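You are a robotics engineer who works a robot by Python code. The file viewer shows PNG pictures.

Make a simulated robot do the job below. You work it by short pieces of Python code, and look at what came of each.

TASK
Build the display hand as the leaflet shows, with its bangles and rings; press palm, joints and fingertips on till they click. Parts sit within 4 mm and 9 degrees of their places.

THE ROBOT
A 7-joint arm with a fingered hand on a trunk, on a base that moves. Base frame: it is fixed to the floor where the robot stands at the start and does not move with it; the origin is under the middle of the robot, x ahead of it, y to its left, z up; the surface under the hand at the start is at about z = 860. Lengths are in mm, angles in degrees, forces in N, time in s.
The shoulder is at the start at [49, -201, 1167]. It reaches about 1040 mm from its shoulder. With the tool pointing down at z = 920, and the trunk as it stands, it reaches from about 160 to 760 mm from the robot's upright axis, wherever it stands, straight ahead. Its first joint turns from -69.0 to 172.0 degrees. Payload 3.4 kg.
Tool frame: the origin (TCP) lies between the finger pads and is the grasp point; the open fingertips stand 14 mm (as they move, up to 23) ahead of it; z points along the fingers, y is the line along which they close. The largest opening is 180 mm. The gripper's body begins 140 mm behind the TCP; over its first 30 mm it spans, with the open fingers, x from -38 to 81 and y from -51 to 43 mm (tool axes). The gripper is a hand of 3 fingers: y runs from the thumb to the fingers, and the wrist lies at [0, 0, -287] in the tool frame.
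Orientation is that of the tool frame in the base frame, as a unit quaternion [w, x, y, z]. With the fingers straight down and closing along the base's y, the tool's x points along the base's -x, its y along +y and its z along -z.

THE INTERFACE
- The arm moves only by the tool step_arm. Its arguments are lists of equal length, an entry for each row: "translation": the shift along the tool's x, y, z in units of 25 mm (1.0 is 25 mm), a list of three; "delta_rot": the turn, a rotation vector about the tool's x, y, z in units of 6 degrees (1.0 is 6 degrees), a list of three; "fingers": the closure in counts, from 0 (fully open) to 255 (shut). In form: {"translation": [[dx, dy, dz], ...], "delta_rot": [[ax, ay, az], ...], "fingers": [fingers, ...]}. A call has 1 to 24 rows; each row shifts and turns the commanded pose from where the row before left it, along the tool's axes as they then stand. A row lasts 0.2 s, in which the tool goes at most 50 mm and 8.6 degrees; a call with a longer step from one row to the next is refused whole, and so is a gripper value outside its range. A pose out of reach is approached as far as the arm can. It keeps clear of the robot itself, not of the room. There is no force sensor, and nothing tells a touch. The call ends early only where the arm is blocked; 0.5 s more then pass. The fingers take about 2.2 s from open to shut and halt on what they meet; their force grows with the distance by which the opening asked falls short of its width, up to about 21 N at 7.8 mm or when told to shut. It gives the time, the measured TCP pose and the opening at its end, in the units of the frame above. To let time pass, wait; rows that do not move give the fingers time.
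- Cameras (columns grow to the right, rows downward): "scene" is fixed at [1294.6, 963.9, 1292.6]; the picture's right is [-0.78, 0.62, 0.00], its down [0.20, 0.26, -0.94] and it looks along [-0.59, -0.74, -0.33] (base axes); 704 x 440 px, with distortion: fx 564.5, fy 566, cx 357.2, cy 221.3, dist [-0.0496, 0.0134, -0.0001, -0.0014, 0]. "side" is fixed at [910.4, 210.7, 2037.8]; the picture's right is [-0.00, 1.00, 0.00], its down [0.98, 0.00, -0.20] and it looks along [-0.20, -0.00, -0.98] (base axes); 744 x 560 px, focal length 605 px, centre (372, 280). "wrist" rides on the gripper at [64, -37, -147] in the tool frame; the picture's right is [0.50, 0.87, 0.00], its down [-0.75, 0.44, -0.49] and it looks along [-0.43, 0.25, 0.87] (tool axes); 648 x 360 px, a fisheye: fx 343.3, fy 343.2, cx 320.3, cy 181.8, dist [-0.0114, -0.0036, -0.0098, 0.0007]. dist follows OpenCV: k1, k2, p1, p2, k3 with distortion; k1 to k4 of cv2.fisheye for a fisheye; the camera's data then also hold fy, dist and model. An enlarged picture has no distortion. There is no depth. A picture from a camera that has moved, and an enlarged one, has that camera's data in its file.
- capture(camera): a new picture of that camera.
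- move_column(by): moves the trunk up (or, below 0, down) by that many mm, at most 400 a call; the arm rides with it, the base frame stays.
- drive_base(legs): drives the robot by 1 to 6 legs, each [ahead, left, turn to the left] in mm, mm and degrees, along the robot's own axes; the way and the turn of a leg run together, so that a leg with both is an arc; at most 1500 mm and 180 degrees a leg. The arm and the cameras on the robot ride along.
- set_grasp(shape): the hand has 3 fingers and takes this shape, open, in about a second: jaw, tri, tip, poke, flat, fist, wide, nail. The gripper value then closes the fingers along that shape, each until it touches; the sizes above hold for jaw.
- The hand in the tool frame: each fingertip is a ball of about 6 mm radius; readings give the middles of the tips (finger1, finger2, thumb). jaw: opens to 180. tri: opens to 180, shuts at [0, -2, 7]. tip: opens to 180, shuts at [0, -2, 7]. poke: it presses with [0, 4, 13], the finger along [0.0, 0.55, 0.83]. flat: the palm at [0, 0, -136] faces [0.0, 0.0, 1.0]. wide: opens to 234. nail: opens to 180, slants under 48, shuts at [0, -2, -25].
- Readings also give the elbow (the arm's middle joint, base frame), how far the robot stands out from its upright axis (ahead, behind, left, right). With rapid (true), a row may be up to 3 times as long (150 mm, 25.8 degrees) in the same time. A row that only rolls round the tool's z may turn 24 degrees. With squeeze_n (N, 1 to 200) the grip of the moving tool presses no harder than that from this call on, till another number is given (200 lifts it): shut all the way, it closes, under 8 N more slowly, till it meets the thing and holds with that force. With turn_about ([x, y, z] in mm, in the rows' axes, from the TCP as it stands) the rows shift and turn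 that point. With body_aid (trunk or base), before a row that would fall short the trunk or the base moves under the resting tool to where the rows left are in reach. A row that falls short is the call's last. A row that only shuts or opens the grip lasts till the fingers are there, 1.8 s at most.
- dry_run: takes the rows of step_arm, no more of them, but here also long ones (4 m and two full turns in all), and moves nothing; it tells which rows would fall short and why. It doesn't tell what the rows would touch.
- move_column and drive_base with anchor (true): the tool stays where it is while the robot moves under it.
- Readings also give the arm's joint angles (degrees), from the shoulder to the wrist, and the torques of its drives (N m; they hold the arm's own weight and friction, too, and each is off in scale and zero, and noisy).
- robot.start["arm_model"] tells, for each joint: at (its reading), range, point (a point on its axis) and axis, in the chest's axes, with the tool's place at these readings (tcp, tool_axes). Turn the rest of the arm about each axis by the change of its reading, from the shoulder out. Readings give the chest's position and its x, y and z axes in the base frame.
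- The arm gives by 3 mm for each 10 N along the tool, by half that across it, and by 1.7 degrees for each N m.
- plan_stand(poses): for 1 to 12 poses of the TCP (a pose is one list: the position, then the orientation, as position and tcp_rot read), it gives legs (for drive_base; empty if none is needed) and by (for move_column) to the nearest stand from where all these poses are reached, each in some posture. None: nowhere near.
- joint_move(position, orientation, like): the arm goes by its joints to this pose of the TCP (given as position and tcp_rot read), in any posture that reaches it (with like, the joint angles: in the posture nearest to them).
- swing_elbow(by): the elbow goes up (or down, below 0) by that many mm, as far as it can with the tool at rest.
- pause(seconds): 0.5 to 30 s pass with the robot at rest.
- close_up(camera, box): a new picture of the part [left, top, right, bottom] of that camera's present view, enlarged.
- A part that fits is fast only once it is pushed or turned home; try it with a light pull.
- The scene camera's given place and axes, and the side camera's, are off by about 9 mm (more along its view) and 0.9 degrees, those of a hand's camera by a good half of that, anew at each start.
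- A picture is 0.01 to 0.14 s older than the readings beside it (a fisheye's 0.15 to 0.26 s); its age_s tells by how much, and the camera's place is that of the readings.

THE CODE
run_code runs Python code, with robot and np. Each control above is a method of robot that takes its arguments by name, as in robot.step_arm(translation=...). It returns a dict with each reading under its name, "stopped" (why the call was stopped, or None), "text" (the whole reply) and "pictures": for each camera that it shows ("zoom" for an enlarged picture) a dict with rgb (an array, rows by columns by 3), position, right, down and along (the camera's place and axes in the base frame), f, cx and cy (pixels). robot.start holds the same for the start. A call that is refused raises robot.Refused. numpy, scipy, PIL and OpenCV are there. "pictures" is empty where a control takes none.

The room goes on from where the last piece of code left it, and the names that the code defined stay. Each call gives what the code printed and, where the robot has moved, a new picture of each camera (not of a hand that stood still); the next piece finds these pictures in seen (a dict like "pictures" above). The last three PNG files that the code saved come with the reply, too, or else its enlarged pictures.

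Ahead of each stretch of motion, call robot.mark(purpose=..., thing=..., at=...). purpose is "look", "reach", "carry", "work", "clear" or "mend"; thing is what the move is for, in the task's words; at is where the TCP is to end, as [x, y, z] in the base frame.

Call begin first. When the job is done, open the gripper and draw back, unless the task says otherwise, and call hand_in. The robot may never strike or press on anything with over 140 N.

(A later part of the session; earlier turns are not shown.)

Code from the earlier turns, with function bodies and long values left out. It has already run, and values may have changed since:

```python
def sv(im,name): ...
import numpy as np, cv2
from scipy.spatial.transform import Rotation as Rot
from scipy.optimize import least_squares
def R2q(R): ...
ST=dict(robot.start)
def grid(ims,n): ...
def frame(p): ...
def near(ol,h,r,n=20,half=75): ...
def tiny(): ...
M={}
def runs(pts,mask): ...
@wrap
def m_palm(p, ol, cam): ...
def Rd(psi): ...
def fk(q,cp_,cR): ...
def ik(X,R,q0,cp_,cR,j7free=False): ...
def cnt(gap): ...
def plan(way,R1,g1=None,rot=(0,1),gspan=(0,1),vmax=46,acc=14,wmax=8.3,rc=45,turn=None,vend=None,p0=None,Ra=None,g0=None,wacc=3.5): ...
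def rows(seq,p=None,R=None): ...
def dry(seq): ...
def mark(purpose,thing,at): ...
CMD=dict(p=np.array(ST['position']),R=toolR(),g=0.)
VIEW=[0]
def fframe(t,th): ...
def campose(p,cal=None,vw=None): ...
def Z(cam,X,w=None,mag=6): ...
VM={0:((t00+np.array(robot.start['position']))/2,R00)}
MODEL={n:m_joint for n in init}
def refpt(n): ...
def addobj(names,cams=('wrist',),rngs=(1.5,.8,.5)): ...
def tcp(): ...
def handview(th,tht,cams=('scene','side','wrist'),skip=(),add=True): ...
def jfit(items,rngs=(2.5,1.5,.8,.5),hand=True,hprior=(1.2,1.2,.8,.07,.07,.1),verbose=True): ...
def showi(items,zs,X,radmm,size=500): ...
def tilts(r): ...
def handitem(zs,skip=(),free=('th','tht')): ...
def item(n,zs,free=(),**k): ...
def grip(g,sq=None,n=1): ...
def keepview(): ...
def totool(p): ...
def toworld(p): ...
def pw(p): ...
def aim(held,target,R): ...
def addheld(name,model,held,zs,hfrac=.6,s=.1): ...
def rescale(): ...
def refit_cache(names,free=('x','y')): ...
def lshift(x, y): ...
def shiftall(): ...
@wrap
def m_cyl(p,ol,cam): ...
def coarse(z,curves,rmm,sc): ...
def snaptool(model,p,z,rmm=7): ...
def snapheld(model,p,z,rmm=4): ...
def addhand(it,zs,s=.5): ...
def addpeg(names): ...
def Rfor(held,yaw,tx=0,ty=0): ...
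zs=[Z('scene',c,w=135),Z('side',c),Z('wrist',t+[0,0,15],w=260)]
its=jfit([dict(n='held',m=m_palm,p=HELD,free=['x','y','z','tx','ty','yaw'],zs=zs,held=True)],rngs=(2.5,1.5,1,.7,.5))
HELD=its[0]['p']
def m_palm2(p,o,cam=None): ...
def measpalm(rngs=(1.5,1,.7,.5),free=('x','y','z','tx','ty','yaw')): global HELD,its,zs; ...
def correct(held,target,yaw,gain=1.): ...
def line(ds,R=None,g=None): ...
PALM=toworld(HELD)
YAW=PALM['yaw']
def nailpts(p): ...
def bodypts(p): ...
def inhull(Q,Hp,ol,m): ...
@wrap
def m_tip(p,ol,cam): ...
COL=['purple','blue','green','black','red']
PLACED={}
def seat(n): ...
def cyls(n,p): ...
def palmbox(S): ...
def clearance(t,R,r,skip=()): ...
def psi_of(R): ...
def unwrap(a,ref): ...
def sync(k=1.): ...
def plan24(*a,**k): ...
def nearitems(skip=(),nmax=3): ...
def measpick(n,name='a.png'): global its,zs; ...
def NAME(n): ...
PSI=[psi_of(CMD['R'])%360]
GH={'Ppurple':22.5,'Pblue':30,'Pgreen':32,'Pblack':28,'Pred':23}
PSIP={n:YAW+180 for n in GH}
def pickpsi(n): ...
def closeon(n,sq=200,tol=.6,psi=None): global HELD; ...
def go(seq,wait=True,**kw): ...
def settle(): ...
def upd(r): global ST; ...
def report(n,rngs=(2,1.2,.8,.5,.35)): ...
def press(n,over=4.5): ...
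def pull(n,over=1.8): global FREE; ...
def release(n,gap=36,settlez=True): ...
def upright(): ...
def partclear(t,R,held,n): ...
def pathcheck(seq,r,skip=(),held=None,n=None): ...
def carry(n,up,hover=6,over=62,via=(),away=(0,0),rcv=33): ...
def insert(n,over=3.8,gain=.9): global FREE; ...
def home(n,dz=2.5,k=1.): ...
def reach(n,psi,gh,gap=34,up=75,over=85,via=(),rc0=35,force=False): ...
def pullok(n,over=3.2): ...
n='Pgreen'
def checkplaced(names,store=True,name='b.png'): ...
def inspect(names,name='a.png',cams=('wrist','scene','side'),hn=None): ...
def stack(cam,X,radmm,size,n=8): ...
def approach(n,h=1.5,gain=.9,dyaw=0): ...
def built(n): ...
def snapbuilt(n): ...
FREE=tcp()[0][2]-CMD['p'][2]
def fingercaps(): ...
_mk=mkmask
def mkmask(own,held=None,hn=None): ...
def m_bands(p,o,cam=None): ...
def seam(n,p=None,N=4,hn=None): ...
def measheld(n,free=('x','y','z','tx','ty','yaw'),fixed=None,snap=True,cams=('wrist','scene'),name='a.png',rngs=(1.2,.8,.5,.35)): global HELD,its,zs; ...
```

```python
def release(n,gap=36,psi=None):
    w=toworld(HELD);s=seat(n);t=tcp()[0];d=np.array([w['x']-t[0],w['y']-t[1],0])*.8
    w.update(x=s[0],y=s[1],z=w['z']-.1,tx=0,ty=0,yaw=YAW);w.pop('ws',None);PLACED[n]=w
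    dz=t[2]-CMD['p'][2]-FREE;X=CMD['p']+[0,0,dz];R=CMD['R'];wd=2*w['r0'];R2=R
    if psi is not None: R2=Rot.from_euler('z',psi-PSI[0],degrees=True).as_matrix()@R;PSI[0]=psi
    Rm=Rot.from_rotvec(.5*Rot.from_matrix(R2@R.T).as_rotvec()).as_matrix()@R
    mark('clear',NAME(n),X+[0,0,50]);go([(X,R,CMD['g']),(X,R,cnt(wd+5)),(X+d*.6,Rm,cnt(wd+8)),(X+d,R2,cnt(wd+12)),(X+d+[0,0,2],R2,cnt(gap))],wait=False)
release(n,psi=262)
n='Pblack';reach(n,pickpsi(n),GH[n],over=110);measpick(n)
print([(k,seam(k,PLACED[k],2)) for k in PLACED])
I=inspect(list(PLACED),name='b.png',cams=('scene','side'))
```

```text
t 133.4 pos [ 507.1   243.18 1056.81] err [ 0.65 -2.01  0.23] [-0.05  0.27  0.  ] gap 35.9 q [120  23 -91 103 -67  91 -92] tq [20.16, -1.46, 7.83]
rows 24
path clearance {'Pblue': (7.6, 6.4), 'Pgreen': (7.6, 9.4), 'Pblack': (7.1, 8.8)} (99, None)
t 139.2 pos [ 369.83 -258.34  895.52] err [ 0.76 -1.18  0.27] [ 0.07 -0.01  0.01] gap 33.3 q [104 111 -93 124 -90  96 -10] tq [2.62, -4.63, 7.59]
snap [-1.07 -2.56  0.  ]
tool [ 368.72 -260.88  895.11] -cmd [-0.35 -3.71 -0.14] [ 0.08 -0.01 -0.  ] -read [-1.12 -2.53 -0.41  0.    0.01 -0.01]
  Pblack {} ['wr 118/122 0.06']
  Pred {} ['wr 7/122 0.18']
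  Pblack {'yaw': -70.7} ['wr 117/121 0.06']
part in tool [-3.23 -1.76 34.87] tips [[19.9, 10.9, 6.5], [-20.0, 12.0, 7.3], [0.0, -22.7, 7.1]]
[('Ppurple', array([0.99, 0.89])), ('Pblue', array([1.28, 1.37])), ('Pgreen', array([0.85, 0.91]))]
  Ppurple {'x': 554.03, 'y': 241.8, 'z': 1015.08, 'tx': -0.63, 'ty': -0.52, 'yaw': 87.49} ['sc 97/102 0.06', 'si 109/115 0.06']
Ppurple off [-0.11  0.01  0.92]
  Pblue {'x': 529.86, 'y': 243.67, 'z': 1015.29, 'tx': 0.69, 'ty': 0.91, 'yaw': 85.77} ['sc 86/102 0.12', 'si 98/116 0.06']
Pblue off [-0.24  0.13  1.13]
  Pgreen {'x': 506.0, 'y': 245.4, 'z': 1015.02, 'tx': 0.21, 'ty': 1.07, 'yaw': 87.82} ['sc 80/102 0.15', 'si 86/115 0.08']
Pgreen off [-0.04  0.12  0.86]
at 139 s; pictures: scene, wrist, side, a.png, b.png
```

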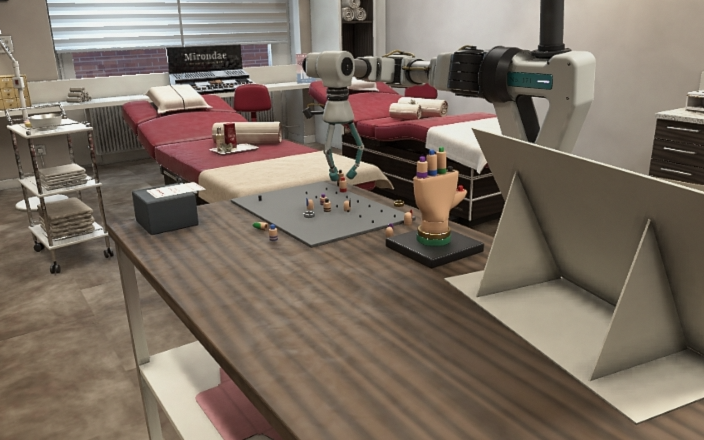

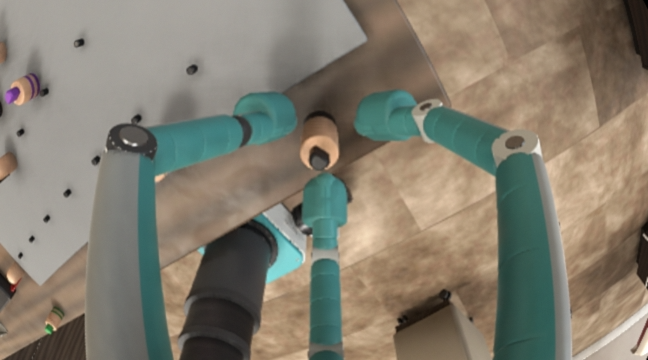

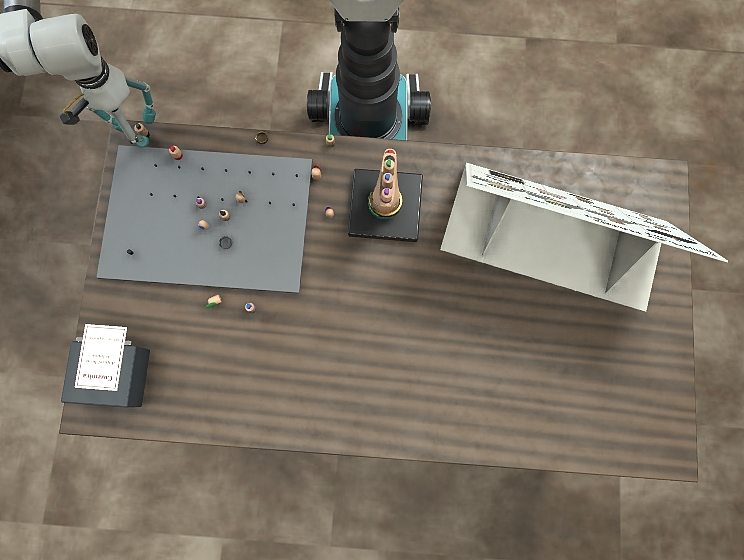

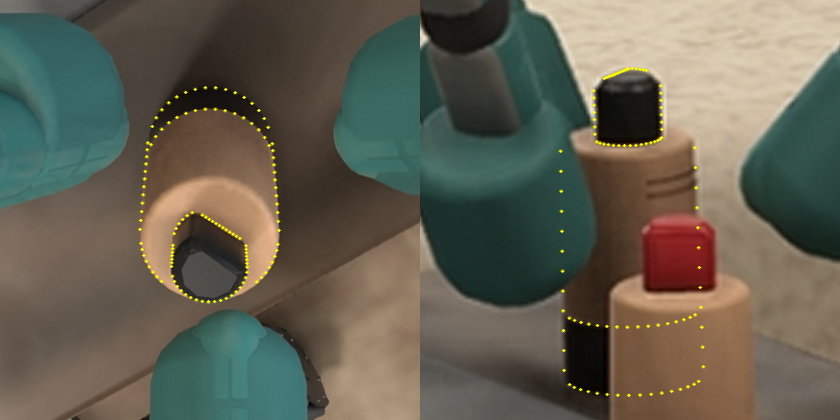

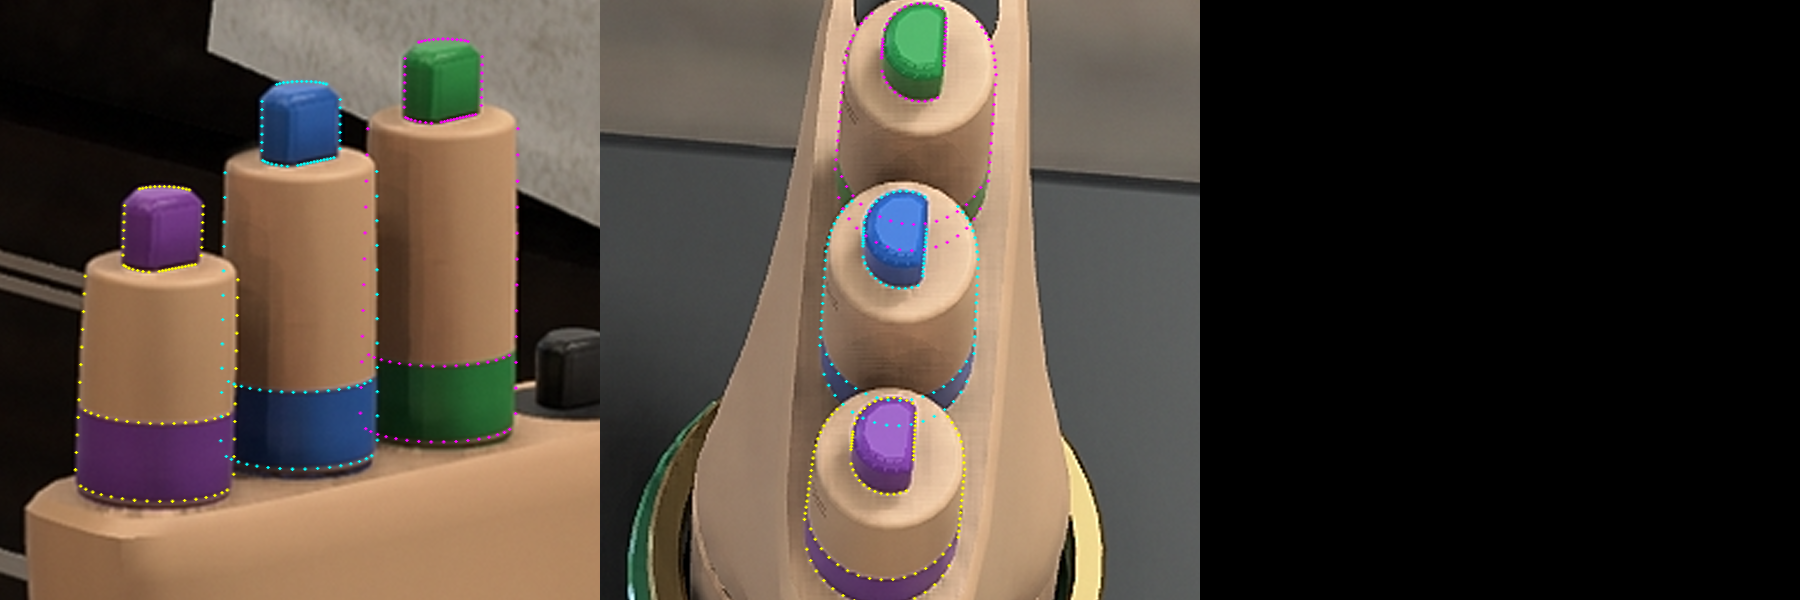

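```python
def store(I):
    for it in I: PLACED[it['n']]=dict(it['p'],yaw=(YAW+it['p']['yaw'])/2 if it['n'][0]!='R' else 0)
store(I)
def parent(n): return None if n[0]=='P' else ('P' if n[0]=='M' or n[1:]=='red' else 'M')+n[1:]
def seat(n):
    k=COL.index(n[1:]);c,R=frame(PALM)
    if n[0]=='P': return c+R@([0,(k-1.5)*PALM['s'],PALM['h']] if k<4 else [0,PALM['yt'],PALM['ht']])
    q=PLACED[parent(n)];c,R=frame(q);return c+R[:,2]*q['h']
n='Pblack';closeon(n,sq=11);w=measheld(n,fixed=lambda zs:[])
w=carry(n,up=200,over=70,away=(-1.2,0))
```

```text
shift [0.3  3.15 0.  ]
t 141.1 pos [ 369.15 -255.86  895.71] err [-0.22 -1.85  0.46] [ 0.22  0.04 -0.08] gap 22.5 q [104 111 -93 124 -90  96 -10] tq [2.19, -4.25, 7.53]
[[11.4, 7.1, 5.9], [-11.0, 6.0, 6.3], [-0.4, -14.8, 5.9]]
snapheld [ 0.21 -0.71 -0.  ]
tool-cmd [ 0.92 -2.07  0.42] tool-read [ 1.14 -0.22 -0.04] in hand [ 0.1  -0.87 34.4   0.3   0.24 -6.63] -0.22 
held [ 371.11 -255.69  861.27    0.33   -0.2   -77.33]
rows 32 psi 276.20778982069237
path clearance {'Pgreen': (3.5, -0.9)} (5.8, 'Pgreen')
t: 148.2
position: [467.6, 169.6, 1130.6]
tcp_rot: [0.001, 0.671, 0.742, 0.004]
finger_gap: 22.5
shape: jaw
fingertips: [[11.0, 7.0, 5.2], [-10.4, 6.0, 5.2], [-0.4, -14.8, 5.9]]
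joint angles: [-43.3, 147.0, 80.9, 108.5, -53.9, 92.3, -112.5]
joint torques: [17.73, 0.92, 6.26, -4.87, 0.7, 0.13, -0.04]
elbow: [399.6, -175.8, 1385.9]
out of reach, approached as far as the arm can: row 10 (row 10: joint 2 at its end (1 is at the shoulder); short by 25.0 mm and 1.0 degrees)
joints allow a turn about the tool's z of: [280.0, -60.0]
trunk travel left (down, up): [-273.0, 269.0]
robot x, y, heading: [88.9, 208.2, -0.1]
stands out: [484.0, 284.0, 253.0, 459.0]
chest position: [124.5, 202.7, 1167.0]
chest axes: [[0.9949, -0.0027, -0.1012], [0.003, 1.0, 0.0034], [0.1012, -0.0037, 0.9949]]
t 148.2 pos [ 467.98  169.67 1130.87] err [-13.54 -77.34  67.31] [ 0.35 -0.19 -0.29] gap 22.5 q [ -43  147   81  108  -54   92 -112] tq [17.73, 0.92, 6.26]
Traceback (most recent call last):
  File "code72", line 11, in <module>
    w=carry(n,up=200,over=70,away=(-1.2,0))
  File "code61", line 25, in carry
    mark('carry',NAME(n),X);go(seq);PSI[0]=psi;return report(n)
                            ~~^^^^^
  File "code55", line 7, in go
    if r['stopped'] or 'short' in r['text']: print(r['text']);upd(r);raise RuntimeError('stopped')
                                                                     ^^^^^^^^^^^^^^^^^^^^^^^^^^^^^
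RuntimeError: stopped
at 148 s; pictures: scene, wrist, side, a.png
```

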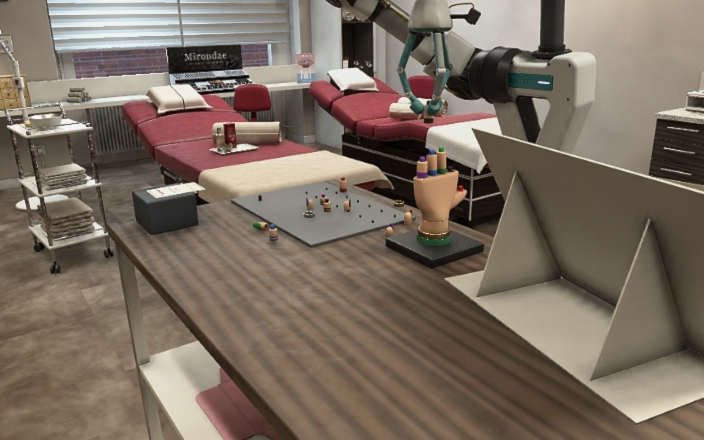

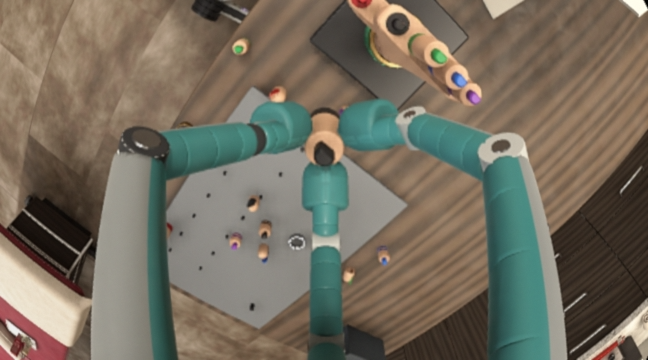

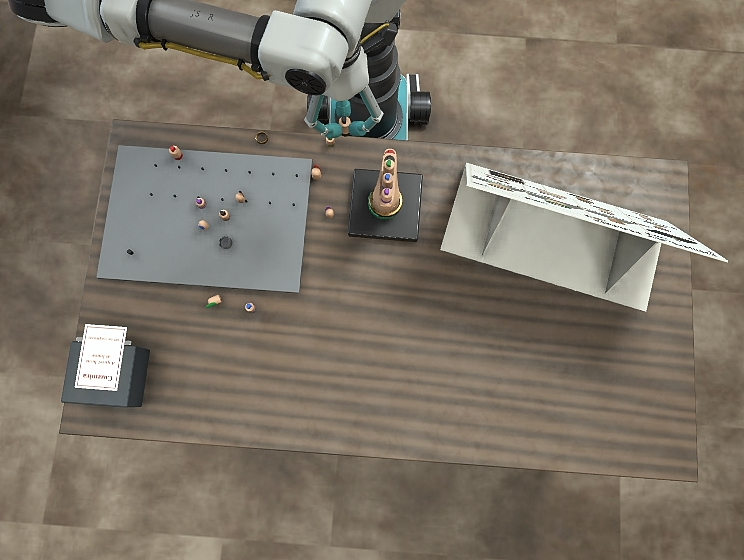

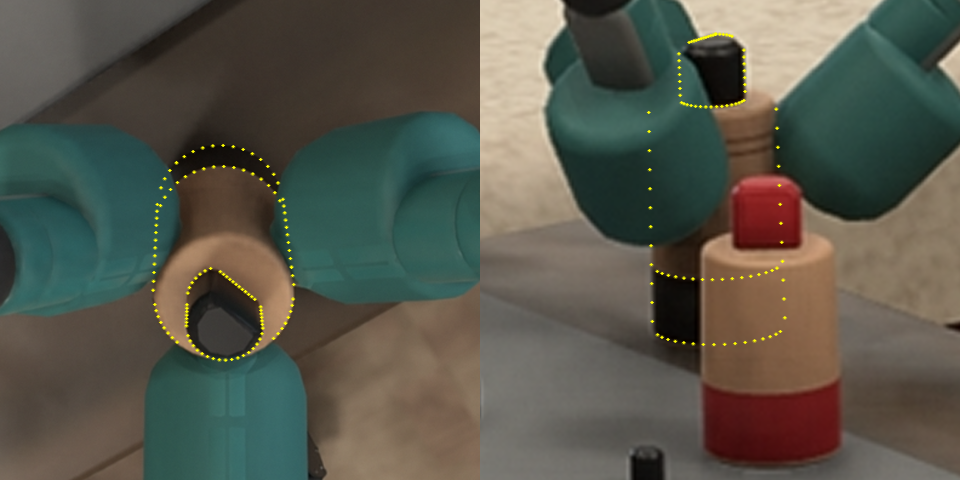

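```python
sync();PSI[0]=psi_of(CMD['R'])%360;print(PSI)
cP=np.array(ST['chest position']);cR=np.array(ST['chest axes']).T;q=np.array(ST['joint angles'])
w=measheld(n,fixed=lambda zs:[],cams=('wrist','scene'))
R=Rfor(HELD,YAW);Xh=aim(HELD,seat(n)+[-1.2,0,15],R);print(Xh,psi_of(R)%360)
for Xe in([470,150,1140],[480,247,1135],[470,60,1120]):
    q1,e=ik(np.array(Xe,float),R,np.array([130,30,-95,105,-60,92,-110.]),cP,cR);print(Xe,np.round(q1),round(e,1))
    for f in np.linspace(0,1,7):
        p_,R_,pts,_=fk(q+(q1-q)*f,cP,cR);print('   ',np.round(p_),'tilt',round(np.degrees(np.arccos(-R_[2,2]))),'elbow',np.round(pts[3]))
```

```text
[np.float64(275.91750383509736)]
snapheld [-0.19 -0.12 -0.  ]
tool-cmd [-2.17  0.1   0.04] tool-read [-2.17  0.1   0.04] in hand [ 0.15 -0.53 34.08 -0.69 -0.04 -7.65] -0.12 
held [ 465.53  170.09 1096.84    0.67   -1.18   84.53]
[ 481.77  247.13 1063.23] 277.22635117574634
[470, 150, 1140] [ 133.   36.  -95.  107.  -55.   98. -115.] 0.0
    [ 464.  173. 1133.] tilt 0 elbow [ 398. -179. 1385.]
    [ 504.   -5. 1193.] tilt 10 elbow [ 244. -282. 1403.]
    [ 483. -116. 1194.] tilt 19 elbow [ 143. -353. 1310.]
    [ 486. -107. 1156.] tilt 33 elbow [ 160. -380. 1189.]
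    [ 502.   -3. 1146.] tilt 40 elbow [ 271. -357. 1141.]
    [ 486.  112. 1151.] tilt 28 elbow [ 384. -291. 1213.]
    [ 470.  150. 1140.] tilt 0 elbow [ 404. -194. 1365.]
[480, 247, 1135] [ 132.   21.  -95.   98.  -55.   94. -111.] 0.0
    [ 464.  173. 1133.] tilt 0 elbow [ 398. -179. 1385.]
    [ 513.  -11. 1198.] tilt 11 elbow [ 240. -292. 1391.]
    [ 501. -122. 1195.] tilt 25 elbow [ 149. -364. 1280.]
    [ 520.  -94. 1158.] tilt 42 elbow [ 191. -378. 1151.]
    [ 539.   45. 1161.] tilt 48 elbow [ 326. -330. 1117.]
    [ 504.  193. 1168.] tilt 33 elbow [ 440. -232. 1216.]
    [ 480.  247. 1135.] tilt 0 elbow [ 440. -105. 1383.]
[470, 60, 1120] [ 132.   49.  -96.  113.  -59.  101. -122.] 0.0
    [ 464.  173. 1133.] tilt 0 elbow [ 398. -179. 1385.]
    [ 500.   -3. 1186.] tilt 10 elbow [ 248. -271. 1413.]
    [ 472. -120. 1189.] tilt 13 elbow [ 140. -341. 1338.]
    [ 463. -131. 1145.] tilt 24 elbow [ 131. -377. 1225.]
    [ 477.  -56. 1119.] tilt 31 elbow [ 215. -374. 1162.]
    [ 477.   33. 1118.] tilt 23 elbow [ 320. -335. 1201.]
    [ 470.   60. 1120.] tilt 0 elbow [ 362. -268. 1325.]
at 148 s; pictures: a.png
```

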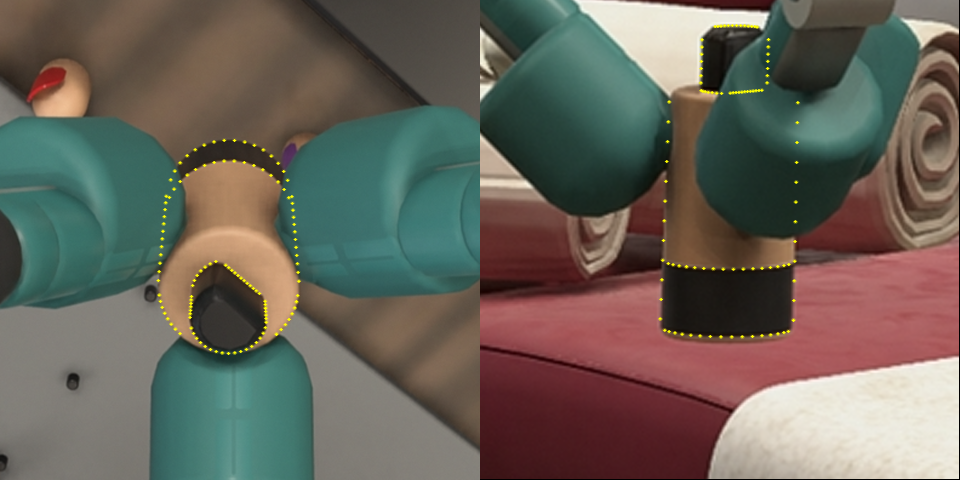

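```python
def ikj1(X,R,j1):
    def res(x):
        p,Rr,_,_=fk(np.r_[j1,x],cP,cR);return np.r_[p-X,np.degrees(Rot.from_matrix(Rr@R.T).as_rotvec())*3]
    s=least_squares(res,[45,-95,110,-65,95,-120.]);return np.r_[j1,s.x]
A=fk(q,cP,cR)[0];best=[]
for y in(20,45,70,95):
    for x in(480,520):
        for j1 in(100,115,130):
            Xe=np.array([x,y,1135.]);q1=ikj1(Xe,R,j1);Pp=np.array([fk(q+(q1-q)*f,cP,cR)[0] for f in np.linspace(0,1,25)]);d=Xe-A
            tt=np.clip((Pp-A)@d/(d@d),0,1);dev=np.linalg.norm(Pp-A-tt[:,None]*d,axis=1).max();L=np.linalg.norm(np.diff(Pp,axis=0),axis=1).sum()+np.linalg.norm(Xe-Xh)
            best.append((round(L),round(dev),round(Pp[:,2].min()),x,y,np.round(q1).tolist()))
for b in sorted(best):
    if b[1]<195: print(b)
tiny()
```

```text
(810, 180, 1118, 480, 20, [130.0, 54.0, -92.0, 110.0, -61.0, 107.0, -127.0])
(823, 186, 1113, 480, 20, [115.0, 52.0, -73.0, 110.0, -66.0, 115.0, -122.0])
(846, 193, 1104, 480, 20, [100.0, 46.0, -54.0, 109.0, -71.0, 126.0, -117.0])
at 148 s; pictures: a.png
```

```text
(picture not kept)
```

```python
Xe=np.array([480,20,1135.]);mark('mend',NAME(n),Xe)
r=robot.joint_move(position=list(map(float,Xe)),orientation=[float(v) for v in R2q(R)],like=[130,54,-92,110,-61,107,-127]);print(r['stopped'])
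CMD.update(p=Xe.copy(),R=R.copy());r=robot.pause(seconds=.5);upd(r)
w=measheld(n,fixed=lambda zs:nearitems([n],2))
```

```text
Traceback (most recent call last):
  File "code75", line 3, in <module>
    r=robot.joint_move(position=list(map(float,Xe)),orientation=[float(v) for v in R2q(R)],like=[130,54,-92,110,-61,107,-127]);print(r['stopped'])
Refused: it found no way there; nothing moved
at 148 s; pictures: scene, wrist, side
```

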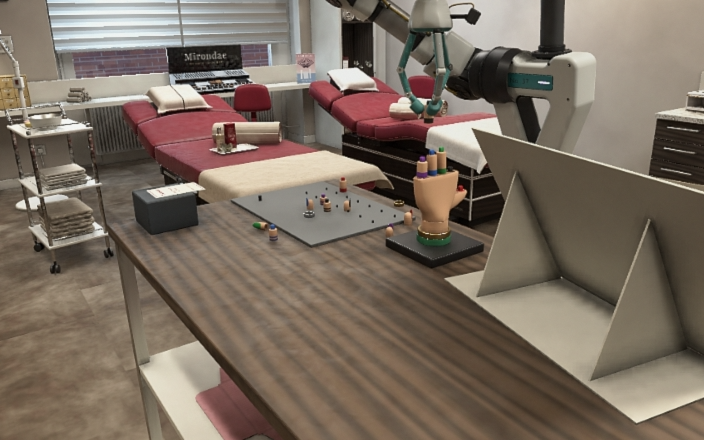

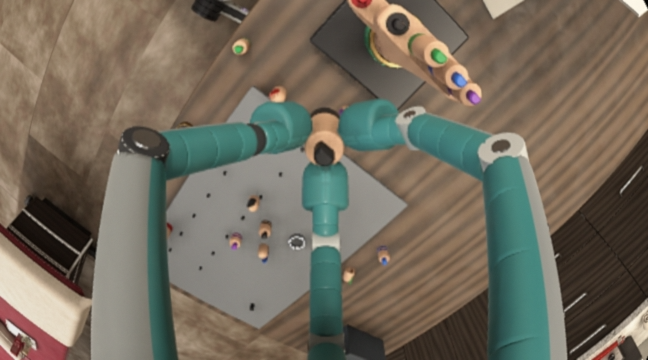

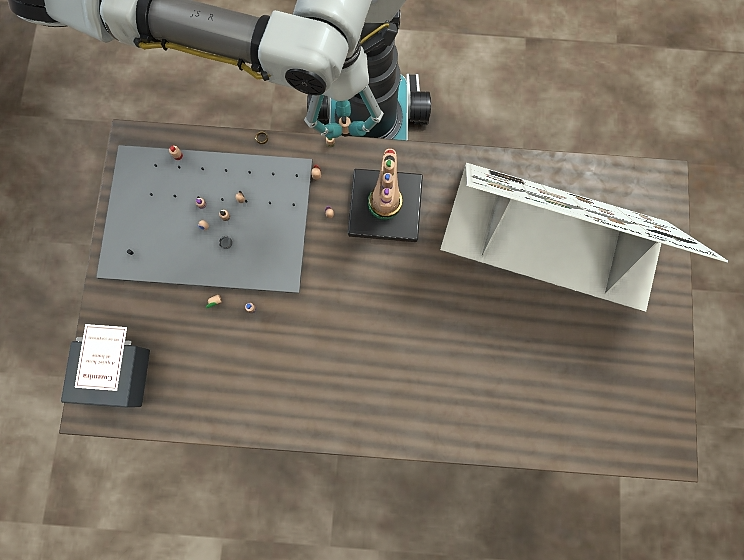

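```python
done=False
for Xe,j1 in(([470,0,1120],130),([460,-30,1110],130),([460,-70,1100],125),([450,-110,1090],120),([440,-150,1080],110)):
    Xe=np.array(Xe,float);q1=ikj1(Xe,R,j1);fs=np.linspace(0,1,25);Pp=np.array([fk(q+(q1-q)*f,cP,cR)[0] for f in fs]);d=Xe-A;tt=np.clip((Pp-A)@d/(d@d),0,1)
    print(Xe,np.round(q1),round(np.linalg.norm(Pp-A-tt[:,None]*d,axis=1).max()),round(np.linalg.norm(Pp-A-fs[:,None]*d,axis=1).max()),round(Pp[:,2].min()))
    try:
        mark('mend',NAME(n),Xe);r=robot.joint_move(position=list(map(float,Xe)),orientation=[float(v) for v in R2q(R)],like=[float(v) for v in q1]);done=True;break
    except robot.Refused as e: print(e)
if done:
    print(r['stopped']);CMD.update(p=Xe.copy(),R=R.copy());r=robot.pause(seconds=.5);upd(r)
    w=measheld(n,fixed=lambda zs:[])
```

```text
[ 470.    0. 1120.] [ 130.   58.  -93.  113.  -62.  107. -129.] 165 259 1108
it found no way there; nothing moved
[ 460.  -30. 1110.] [ 130.   63.  -94.  116.  -63.  108. -132.] 146 253 1099
it found no way there; nothing moved
[ 460.  -70. 1100.] [ 125.   69.  -89.  115.  -67.  112. -137.] 130 249 1089
it found no way there; nothing moved
[ 450. -110. 1090.] [ 120.   75.  -83.  116.  -70.  115. -142.] 116 241 1082
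it found no way there; nothing moved
[ 440. -150. 1080.] [ 110.   81.  -73.  116.  -73.  118. -148.] 118 231 1077
it found no way there; nothing moved
at 148 s; pictures: scene, wrist, side
```

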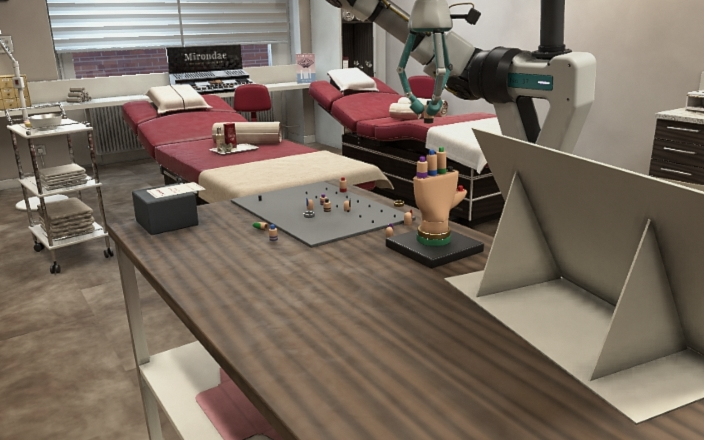

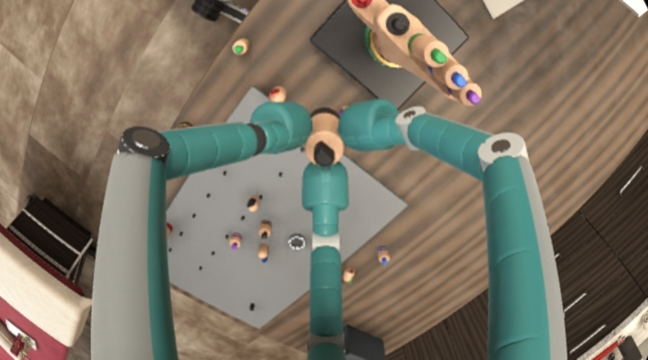

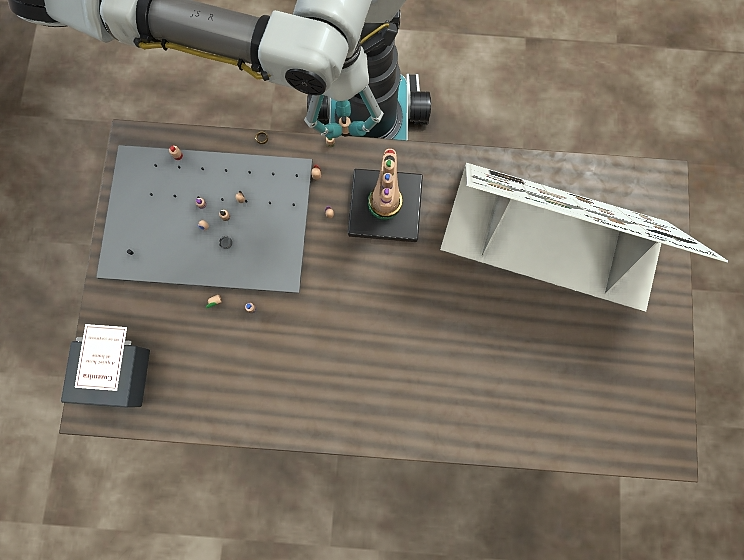

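```python
def ikm(X,R,j1):
    def res(x):
        p,Rr,_,_=fk(np.r_[j1,x],cP,cR);return np.r_[p-X,np.degrees(Rot.from_matrix(Rr@R.T).as_rotvec())*3]
    s=least_squares(res,[125,85,115,-60,95,-125.]);return np.r_[j1,s.x]
def devs(qa,qb):
    fs=np.linspace(0,1,25);Pp=np.array([fk(qa+(qb-qa)*f,cP,cR)[0] for f in fs]);return round(np.linalg.norm(Pp-Pp[0]-fs[:,None]*(Pp[-1]-Pp[0]),axis=1).max()),round(Pp[:,2].min()-min(Pp[0,2],Pp[-1,2]))
for S in([450,60,1100],[440,0,1090],[430,-50,1080],[400,0,1080]):
    qs=ikm(np.array(S,float),R,-48)
    print(S,np.round(qs),[(E,devs(qs,ikj1(np.array(E,float),R,j))) for E,j in(([440,0,1090],125),([440,-50,1080],120),([400,0,1080],130),([450,60,1100],130))])
dry(plan([[430,-20,1085]],R))
```

```text
[450, 60, 1100] [ -48.  129.   83.  118.  -59.   99. -120.] [([440, 0, 1090], (161, -15)), ([440, -50, 1080], (157, -13)), ([400, 0, 1080], (151, -6)), ([450, 60, 1100], (170, -13))]
[440, 0, 1090] [ -48.  119.   83.  121.  -62.  103. -126.] [([440, 0, 1090], (119, -21)), ([440, -50, 1080], (115, -18)), ([400, 0, 1080], (108, -12)), ([450, 60, 1100], (125, -14))]
[430, -50, 1080] [ -48.  110.   83.  123.  -64.  106. -132.] [([440, 0, 1090], (87, -19)), ([440, -50, 1080], (84, -23)), ([400, 0, 1080], (76, -19)), ([450, 60, 1100], (93, -15))]
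[400, 0, 1080] [ -48.  116.   85.  128.  -60.  102. -121.] [([440, 0, 1090], (98, -13)), ([440, -50, 1080], (95, -19)), ([400, 0, 1080], (88, -14)), ([450, 60, 1100], (103, -5))]
every row is in reach
fingertips at the last pose, as now bent (base frame): [[433.0, -9.0, 1078.0], [435.0, -30.0, 1078.0], [414.0, -23.0, 1077.0]]
at 148 s; pictures: scene, wrist, side
```

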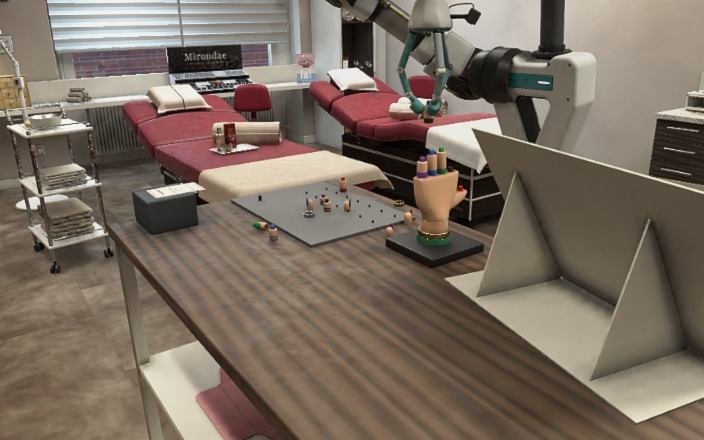

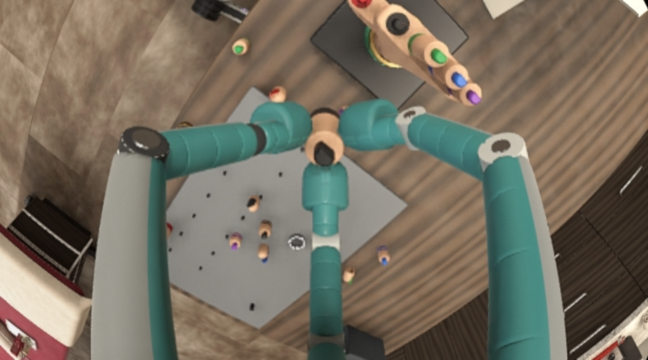

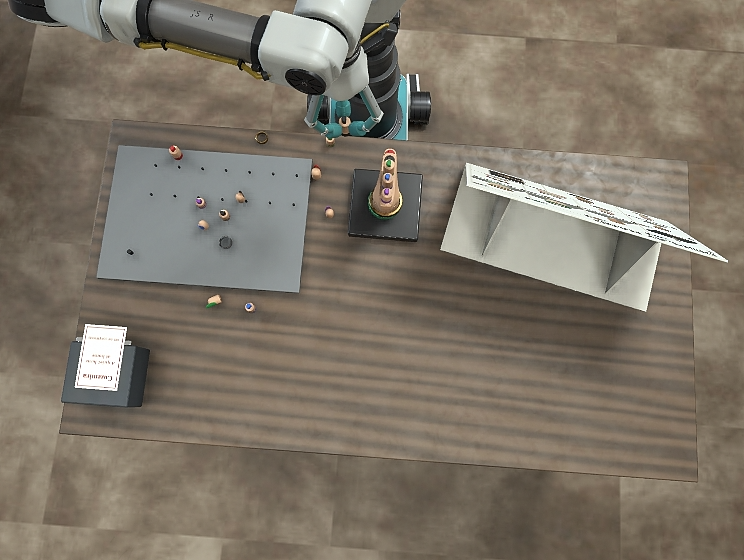

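```python
S=np.array([440,30,1095.]);mark('mend',NAME(n),S);go(plan([S],R),wait=False)
q=np.array(ST['joint angles']);done=False
for Xe,j1 in(([455,80,1110],128),([445,50,1100],125),([440,0,1090],125),([430,-50,1080],115)):
    Xe=np.array(Xe,float);q1=ikj1(Xe,R,j1);print(Xe,np.round(q1),devs(q,q1))
    try:
        mark('mend',NAME(n),Xe);r=robot.joint_move(position=list(map(float,Xe)),orientation=[float(v) for v in R2q(R)],like=[float(v) for v in q1]);done=True;break
    except robot.Refused as e: print(e)
if done:
    print(r['stopped']);CMD.update(p=Xe.copy(),R=R.copy());r=robot.pause(seconds=.5);upd(r)
    w=measheld(n,fixed=lambda zs:[])
```

```text
t 150.2 pos [ 437.1    28.75 1093.76] err [-2.9  -1.25 -1.24] [-0.04  0.13 -0.37] gap 22.5 q [ -42  124   77  121  -58   98 -122] tq [14.1, 4.73, 6.19]
[ 455.   80. 1110.] [ 128.   47.  -91.  116.  -60.  101. -117.] (145, -7)
it found no way there; nothing moved
[ 445.   50. 1100.] [ 125.   53.  -88.  119.  -61.  103. -118.] (139, -15)
it found no way there; nothing moved
[ 440.    0. 1090.] [ 125.   61.  -89.  121.  -63.  106. -124.] (132, -16)
it found no way there; nothing moved
[ 430.  -50. 1080.] [ 115.   69.  -78.  122.  -66.  112. -129.] (127, -13)
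it found no way there; nothing moved
at 150 s; pictures: scene, wrist, side
```

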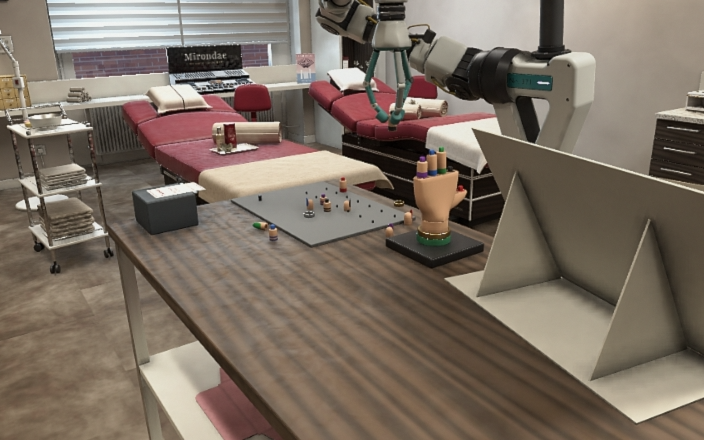

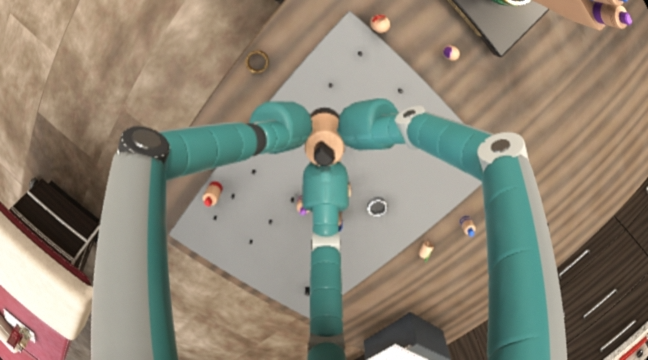

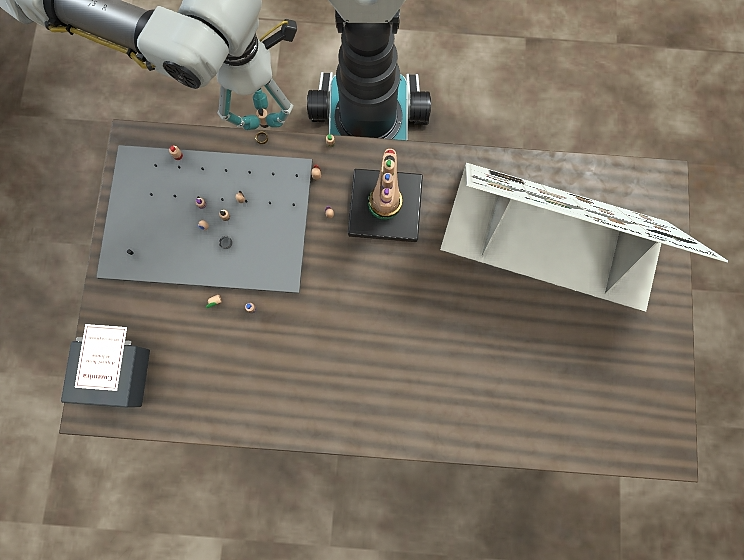

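```python
Xe=np.array([455,80,1110.]);q1=ikj1(Xe,R,128)
def hop(qb,Xb=None,Rb=None):
    p_,R_,_,_=fk(qb,cP,cR)
    if Xb is not None: p_,R_=Xb,Rb
    print('try',np.round(qb),np.round(p_),'tilt',round(np.degrees(np.arccos(-R_[2,2]))),devs(np.array(ST['joint angles']),qb))
    try:
        mark('mend',NAME(n),p_);r=robot.joint_move(position=list(map(float,p_)),orientation=[float(v) for v in R2q(R_)],like=[float(v) for v in qb])
    except robot.Refused as e: print(e);return False
    CMD.update(p=p_.copy(),R=R_.copy());upd(r);print(r['stopped']);return True
q=np.array(ST['joint angles'])
for f in(.75,.6,.5,.35):
    if hop(q+(q1-q)*f): break
```

```text
try [  85.   67.  -49.  117.  -59.  100. -118.] [ 453.   38. 1098.] tilt 26 (132, -7)
it found no way there; nothing moved
try [  60.   78.  -24.  118.  -59.  100. -119.] [ 448.  -27. 1090.] tilt 29 (98, 0)
it found no way there; nothing moved
try [  43.   86.   -7.  118.  -59.  100. -119.] [ 439.  -67. 1092.] tilt 26 (72, 0)
t 154.3 pos [ 435.86  -69.12 1090.85] err [-2.82 -2.59 -0.81] [ 0.23  0.24 -0.26] gap 22.3 q [  28   90    5  120  -57   96 -121] tq [-6.05, 16.78, 14.06]
None
at 154 s; pictures: scene, wrist, side
```

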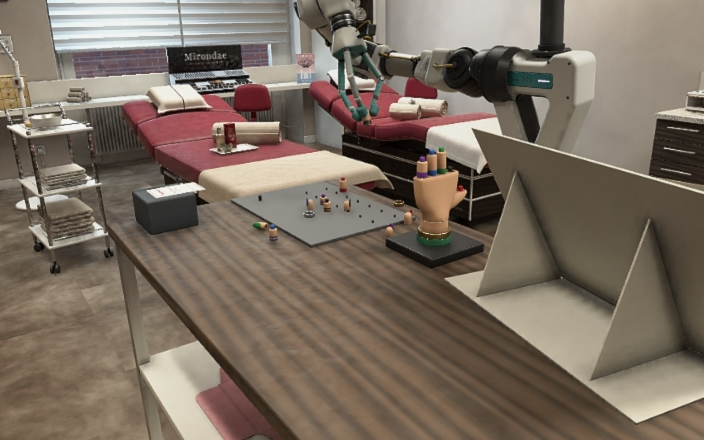

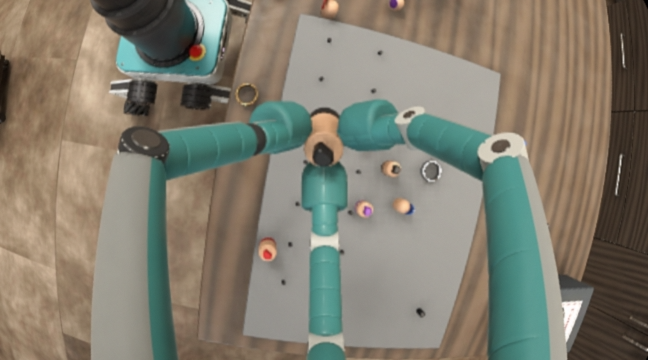

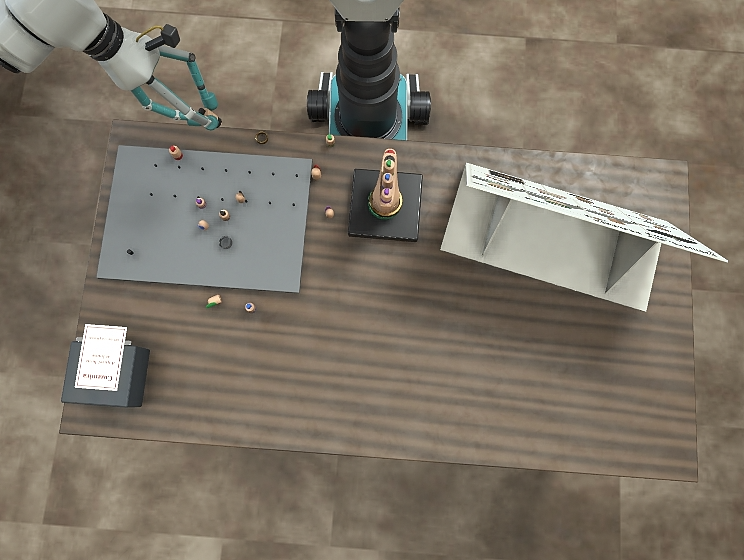

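```python
q=np.array(ST['joint angles'])
ok=hop(q1,Xe,R)
if not ok:
    q2=ikj1(np.array([450,40,1070.]),R,112);ok=hop(q2,np.array([450,40,1070.]),R)
if not ok:
    for f in(.8,.65,.5):
        if hop(q+(q1-q)*f): break
```

```text
try [ 128.   47.  -91.  116.  -60.  101. -117.] [ 455.   80. 1110.] tilt 1 (36, -4)
t 158.4 pos [ 454.69   80.14 1110.91] err [-0.31  0.14  0.91] [0.01 0.05 0.09] gap 22.7 q [ 133   47  -97  116  -58   98 -118] tq [16.57, -6.19, 6.62]
None
at 158 s; pictures: scene, wrist, side
```

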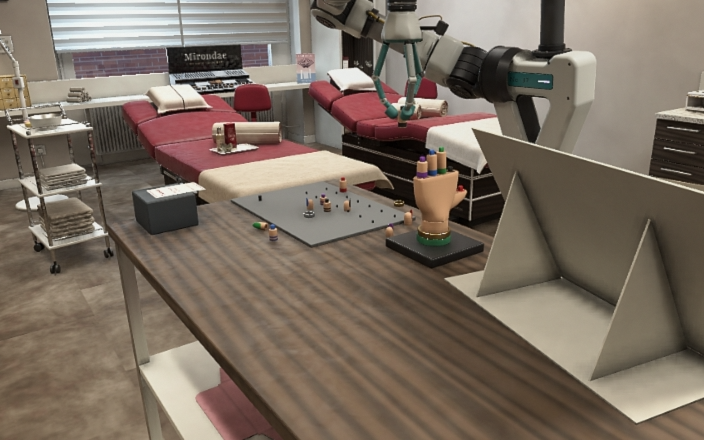

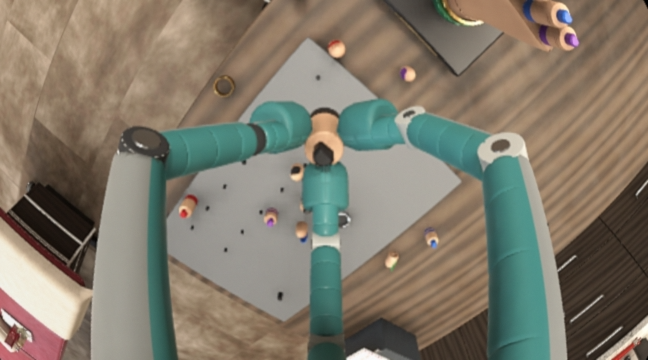

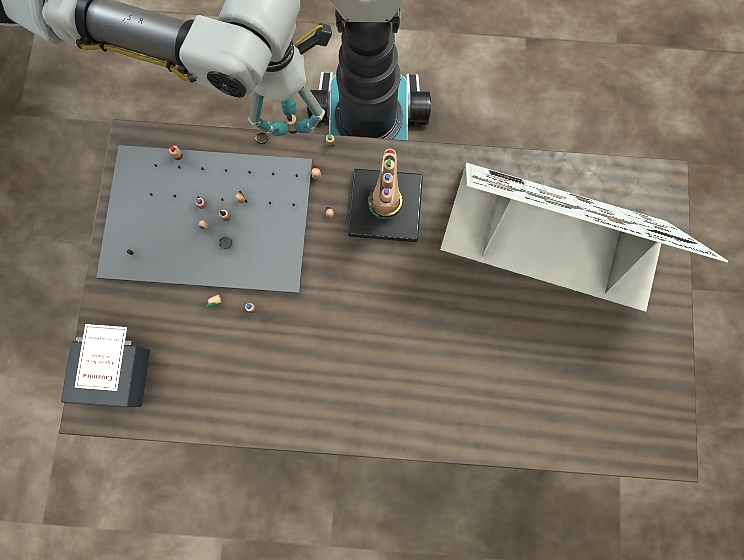

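```python
def okdry(seq):
    s=seq if len(seq)<=24 else [seq[int(round(i))] for i in np.linspace(0,len(seq)-1,24)]
    t=robot.dry_run(**rows(s))['text']
    if 'every row is in reach' not in t: print(t);raise RuntimeError('dry run')
def tgtR(n,held,dyaw=0):
    q=PLACED.get(parent(n),{}) if n[0]!='R' else {};return Rfor(held,YAW+dyaw,q.get('tx',0),q.get('ty',0))
def carry(n,up,hover=6,over=62,via=(),away=(0,0),rcv=33,rot=(.08,.8),minc=2.5,rc0=None):
    R=tgtR(n,HELD);X=aim(HELD,seat(n)+[away[0],away[1],9+hover],R);psi=unwrap(psi_of(R),PSIP[n]);W=([CMD['p']+[0,0,up]] if up else [])
    seq=plan24(W+list(via)+[X+[0,0,over],X],R,rot=rot,rc=[rc0 or up*.6]*len(W)+[60]*len(via)+[rcv],vend=6,turn=psi-PSI[0]);print('rows',len(seq),'psi',round(psi))
    a,b=pathcheck(seq,HELD['r0']+5,[n],HELD,n);assert min([v[0] for v in a.values()]+[b[0]])>minc;okdry(seq)
    mark('carry',NAME(n),X);go(seq);PSI[0]=psi;return report(n)
def reach(n,psi,gh,gap=34,up=75,over=85,via=(),rc0=35,minc=2.5,rot=(.08,.86),dxy=(0,0)):
    p=M[n];X=np.array([p['x']+dxy[0],p['y']+dxy[1],p['z']+gh+7]);R=Rd(psi)
    seq=plan24([CMD['p']+[0,0,up]]+list(via)+[X+[0,0,over],X],R,cnt(gap),rot=rot,gspan=(.15,.7),rc=[rc0]+[60]*len(via)+[over-36],vend=6,turn=psi-PSI[0]);print('rows',len(seq))
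    a,b=pathcheck(seq,None);assert min([v[0] for v in a.values()]+[9])>minc;okdry(seq)
    mark('reach',NAME(n),X);go(seq);PSI[0]=psi
def correct(held,target,yaw,gain=1.):
    t,R=tcp();Rt=tgtR(n,held,yaw-YAW);Xt=aim(held,target,Rt);return CMD['p']+(Xt-t)*np.array([gain,gain,1]),Rt@R.T@CMD['R']
PSI[0]=psi_of(CMD['R'])%360
w=carry(n,up=0,over=52,away=(-1.5,0),rot=(0,.6),rcv=25)
```

```text
rows 10 psi 277
path clearance {'Pgreen': (3.3, -1.2)} (6.1, 'Pgreen')
t 161.2 pos [ 482.21  246.84 1062.88] err [ 0.74 -0.29 -0.35] [0.07 0.05 0.02] gap 22.5 q [ 129   21 -100  104  -59   86 -108] tq [19.9, -0.92, 7.39]
snap [-1.86  1.21  0.  ]
snapheld [-0.07 -0.54  0.01]
tool-cmd [-1.08  0.81 -0.75] tool-read [-1.82  1.1  -0.4 ] in hand [ 0.37 -0.59 33.49 -1.42 -0.4  -8.49] 0.01 
held [ 479.31  248.09 1028.99    0.45   -0.66   85.  ]
off [-2.68  1.06 14.83] yaw -0.84 [[10.5, 5.5, 4.3], [-10.1, 6.3, 5.0], [0.1, -14.8, 5.8]]
at 161 s; pictures: scene, wrist, side, a.png
```

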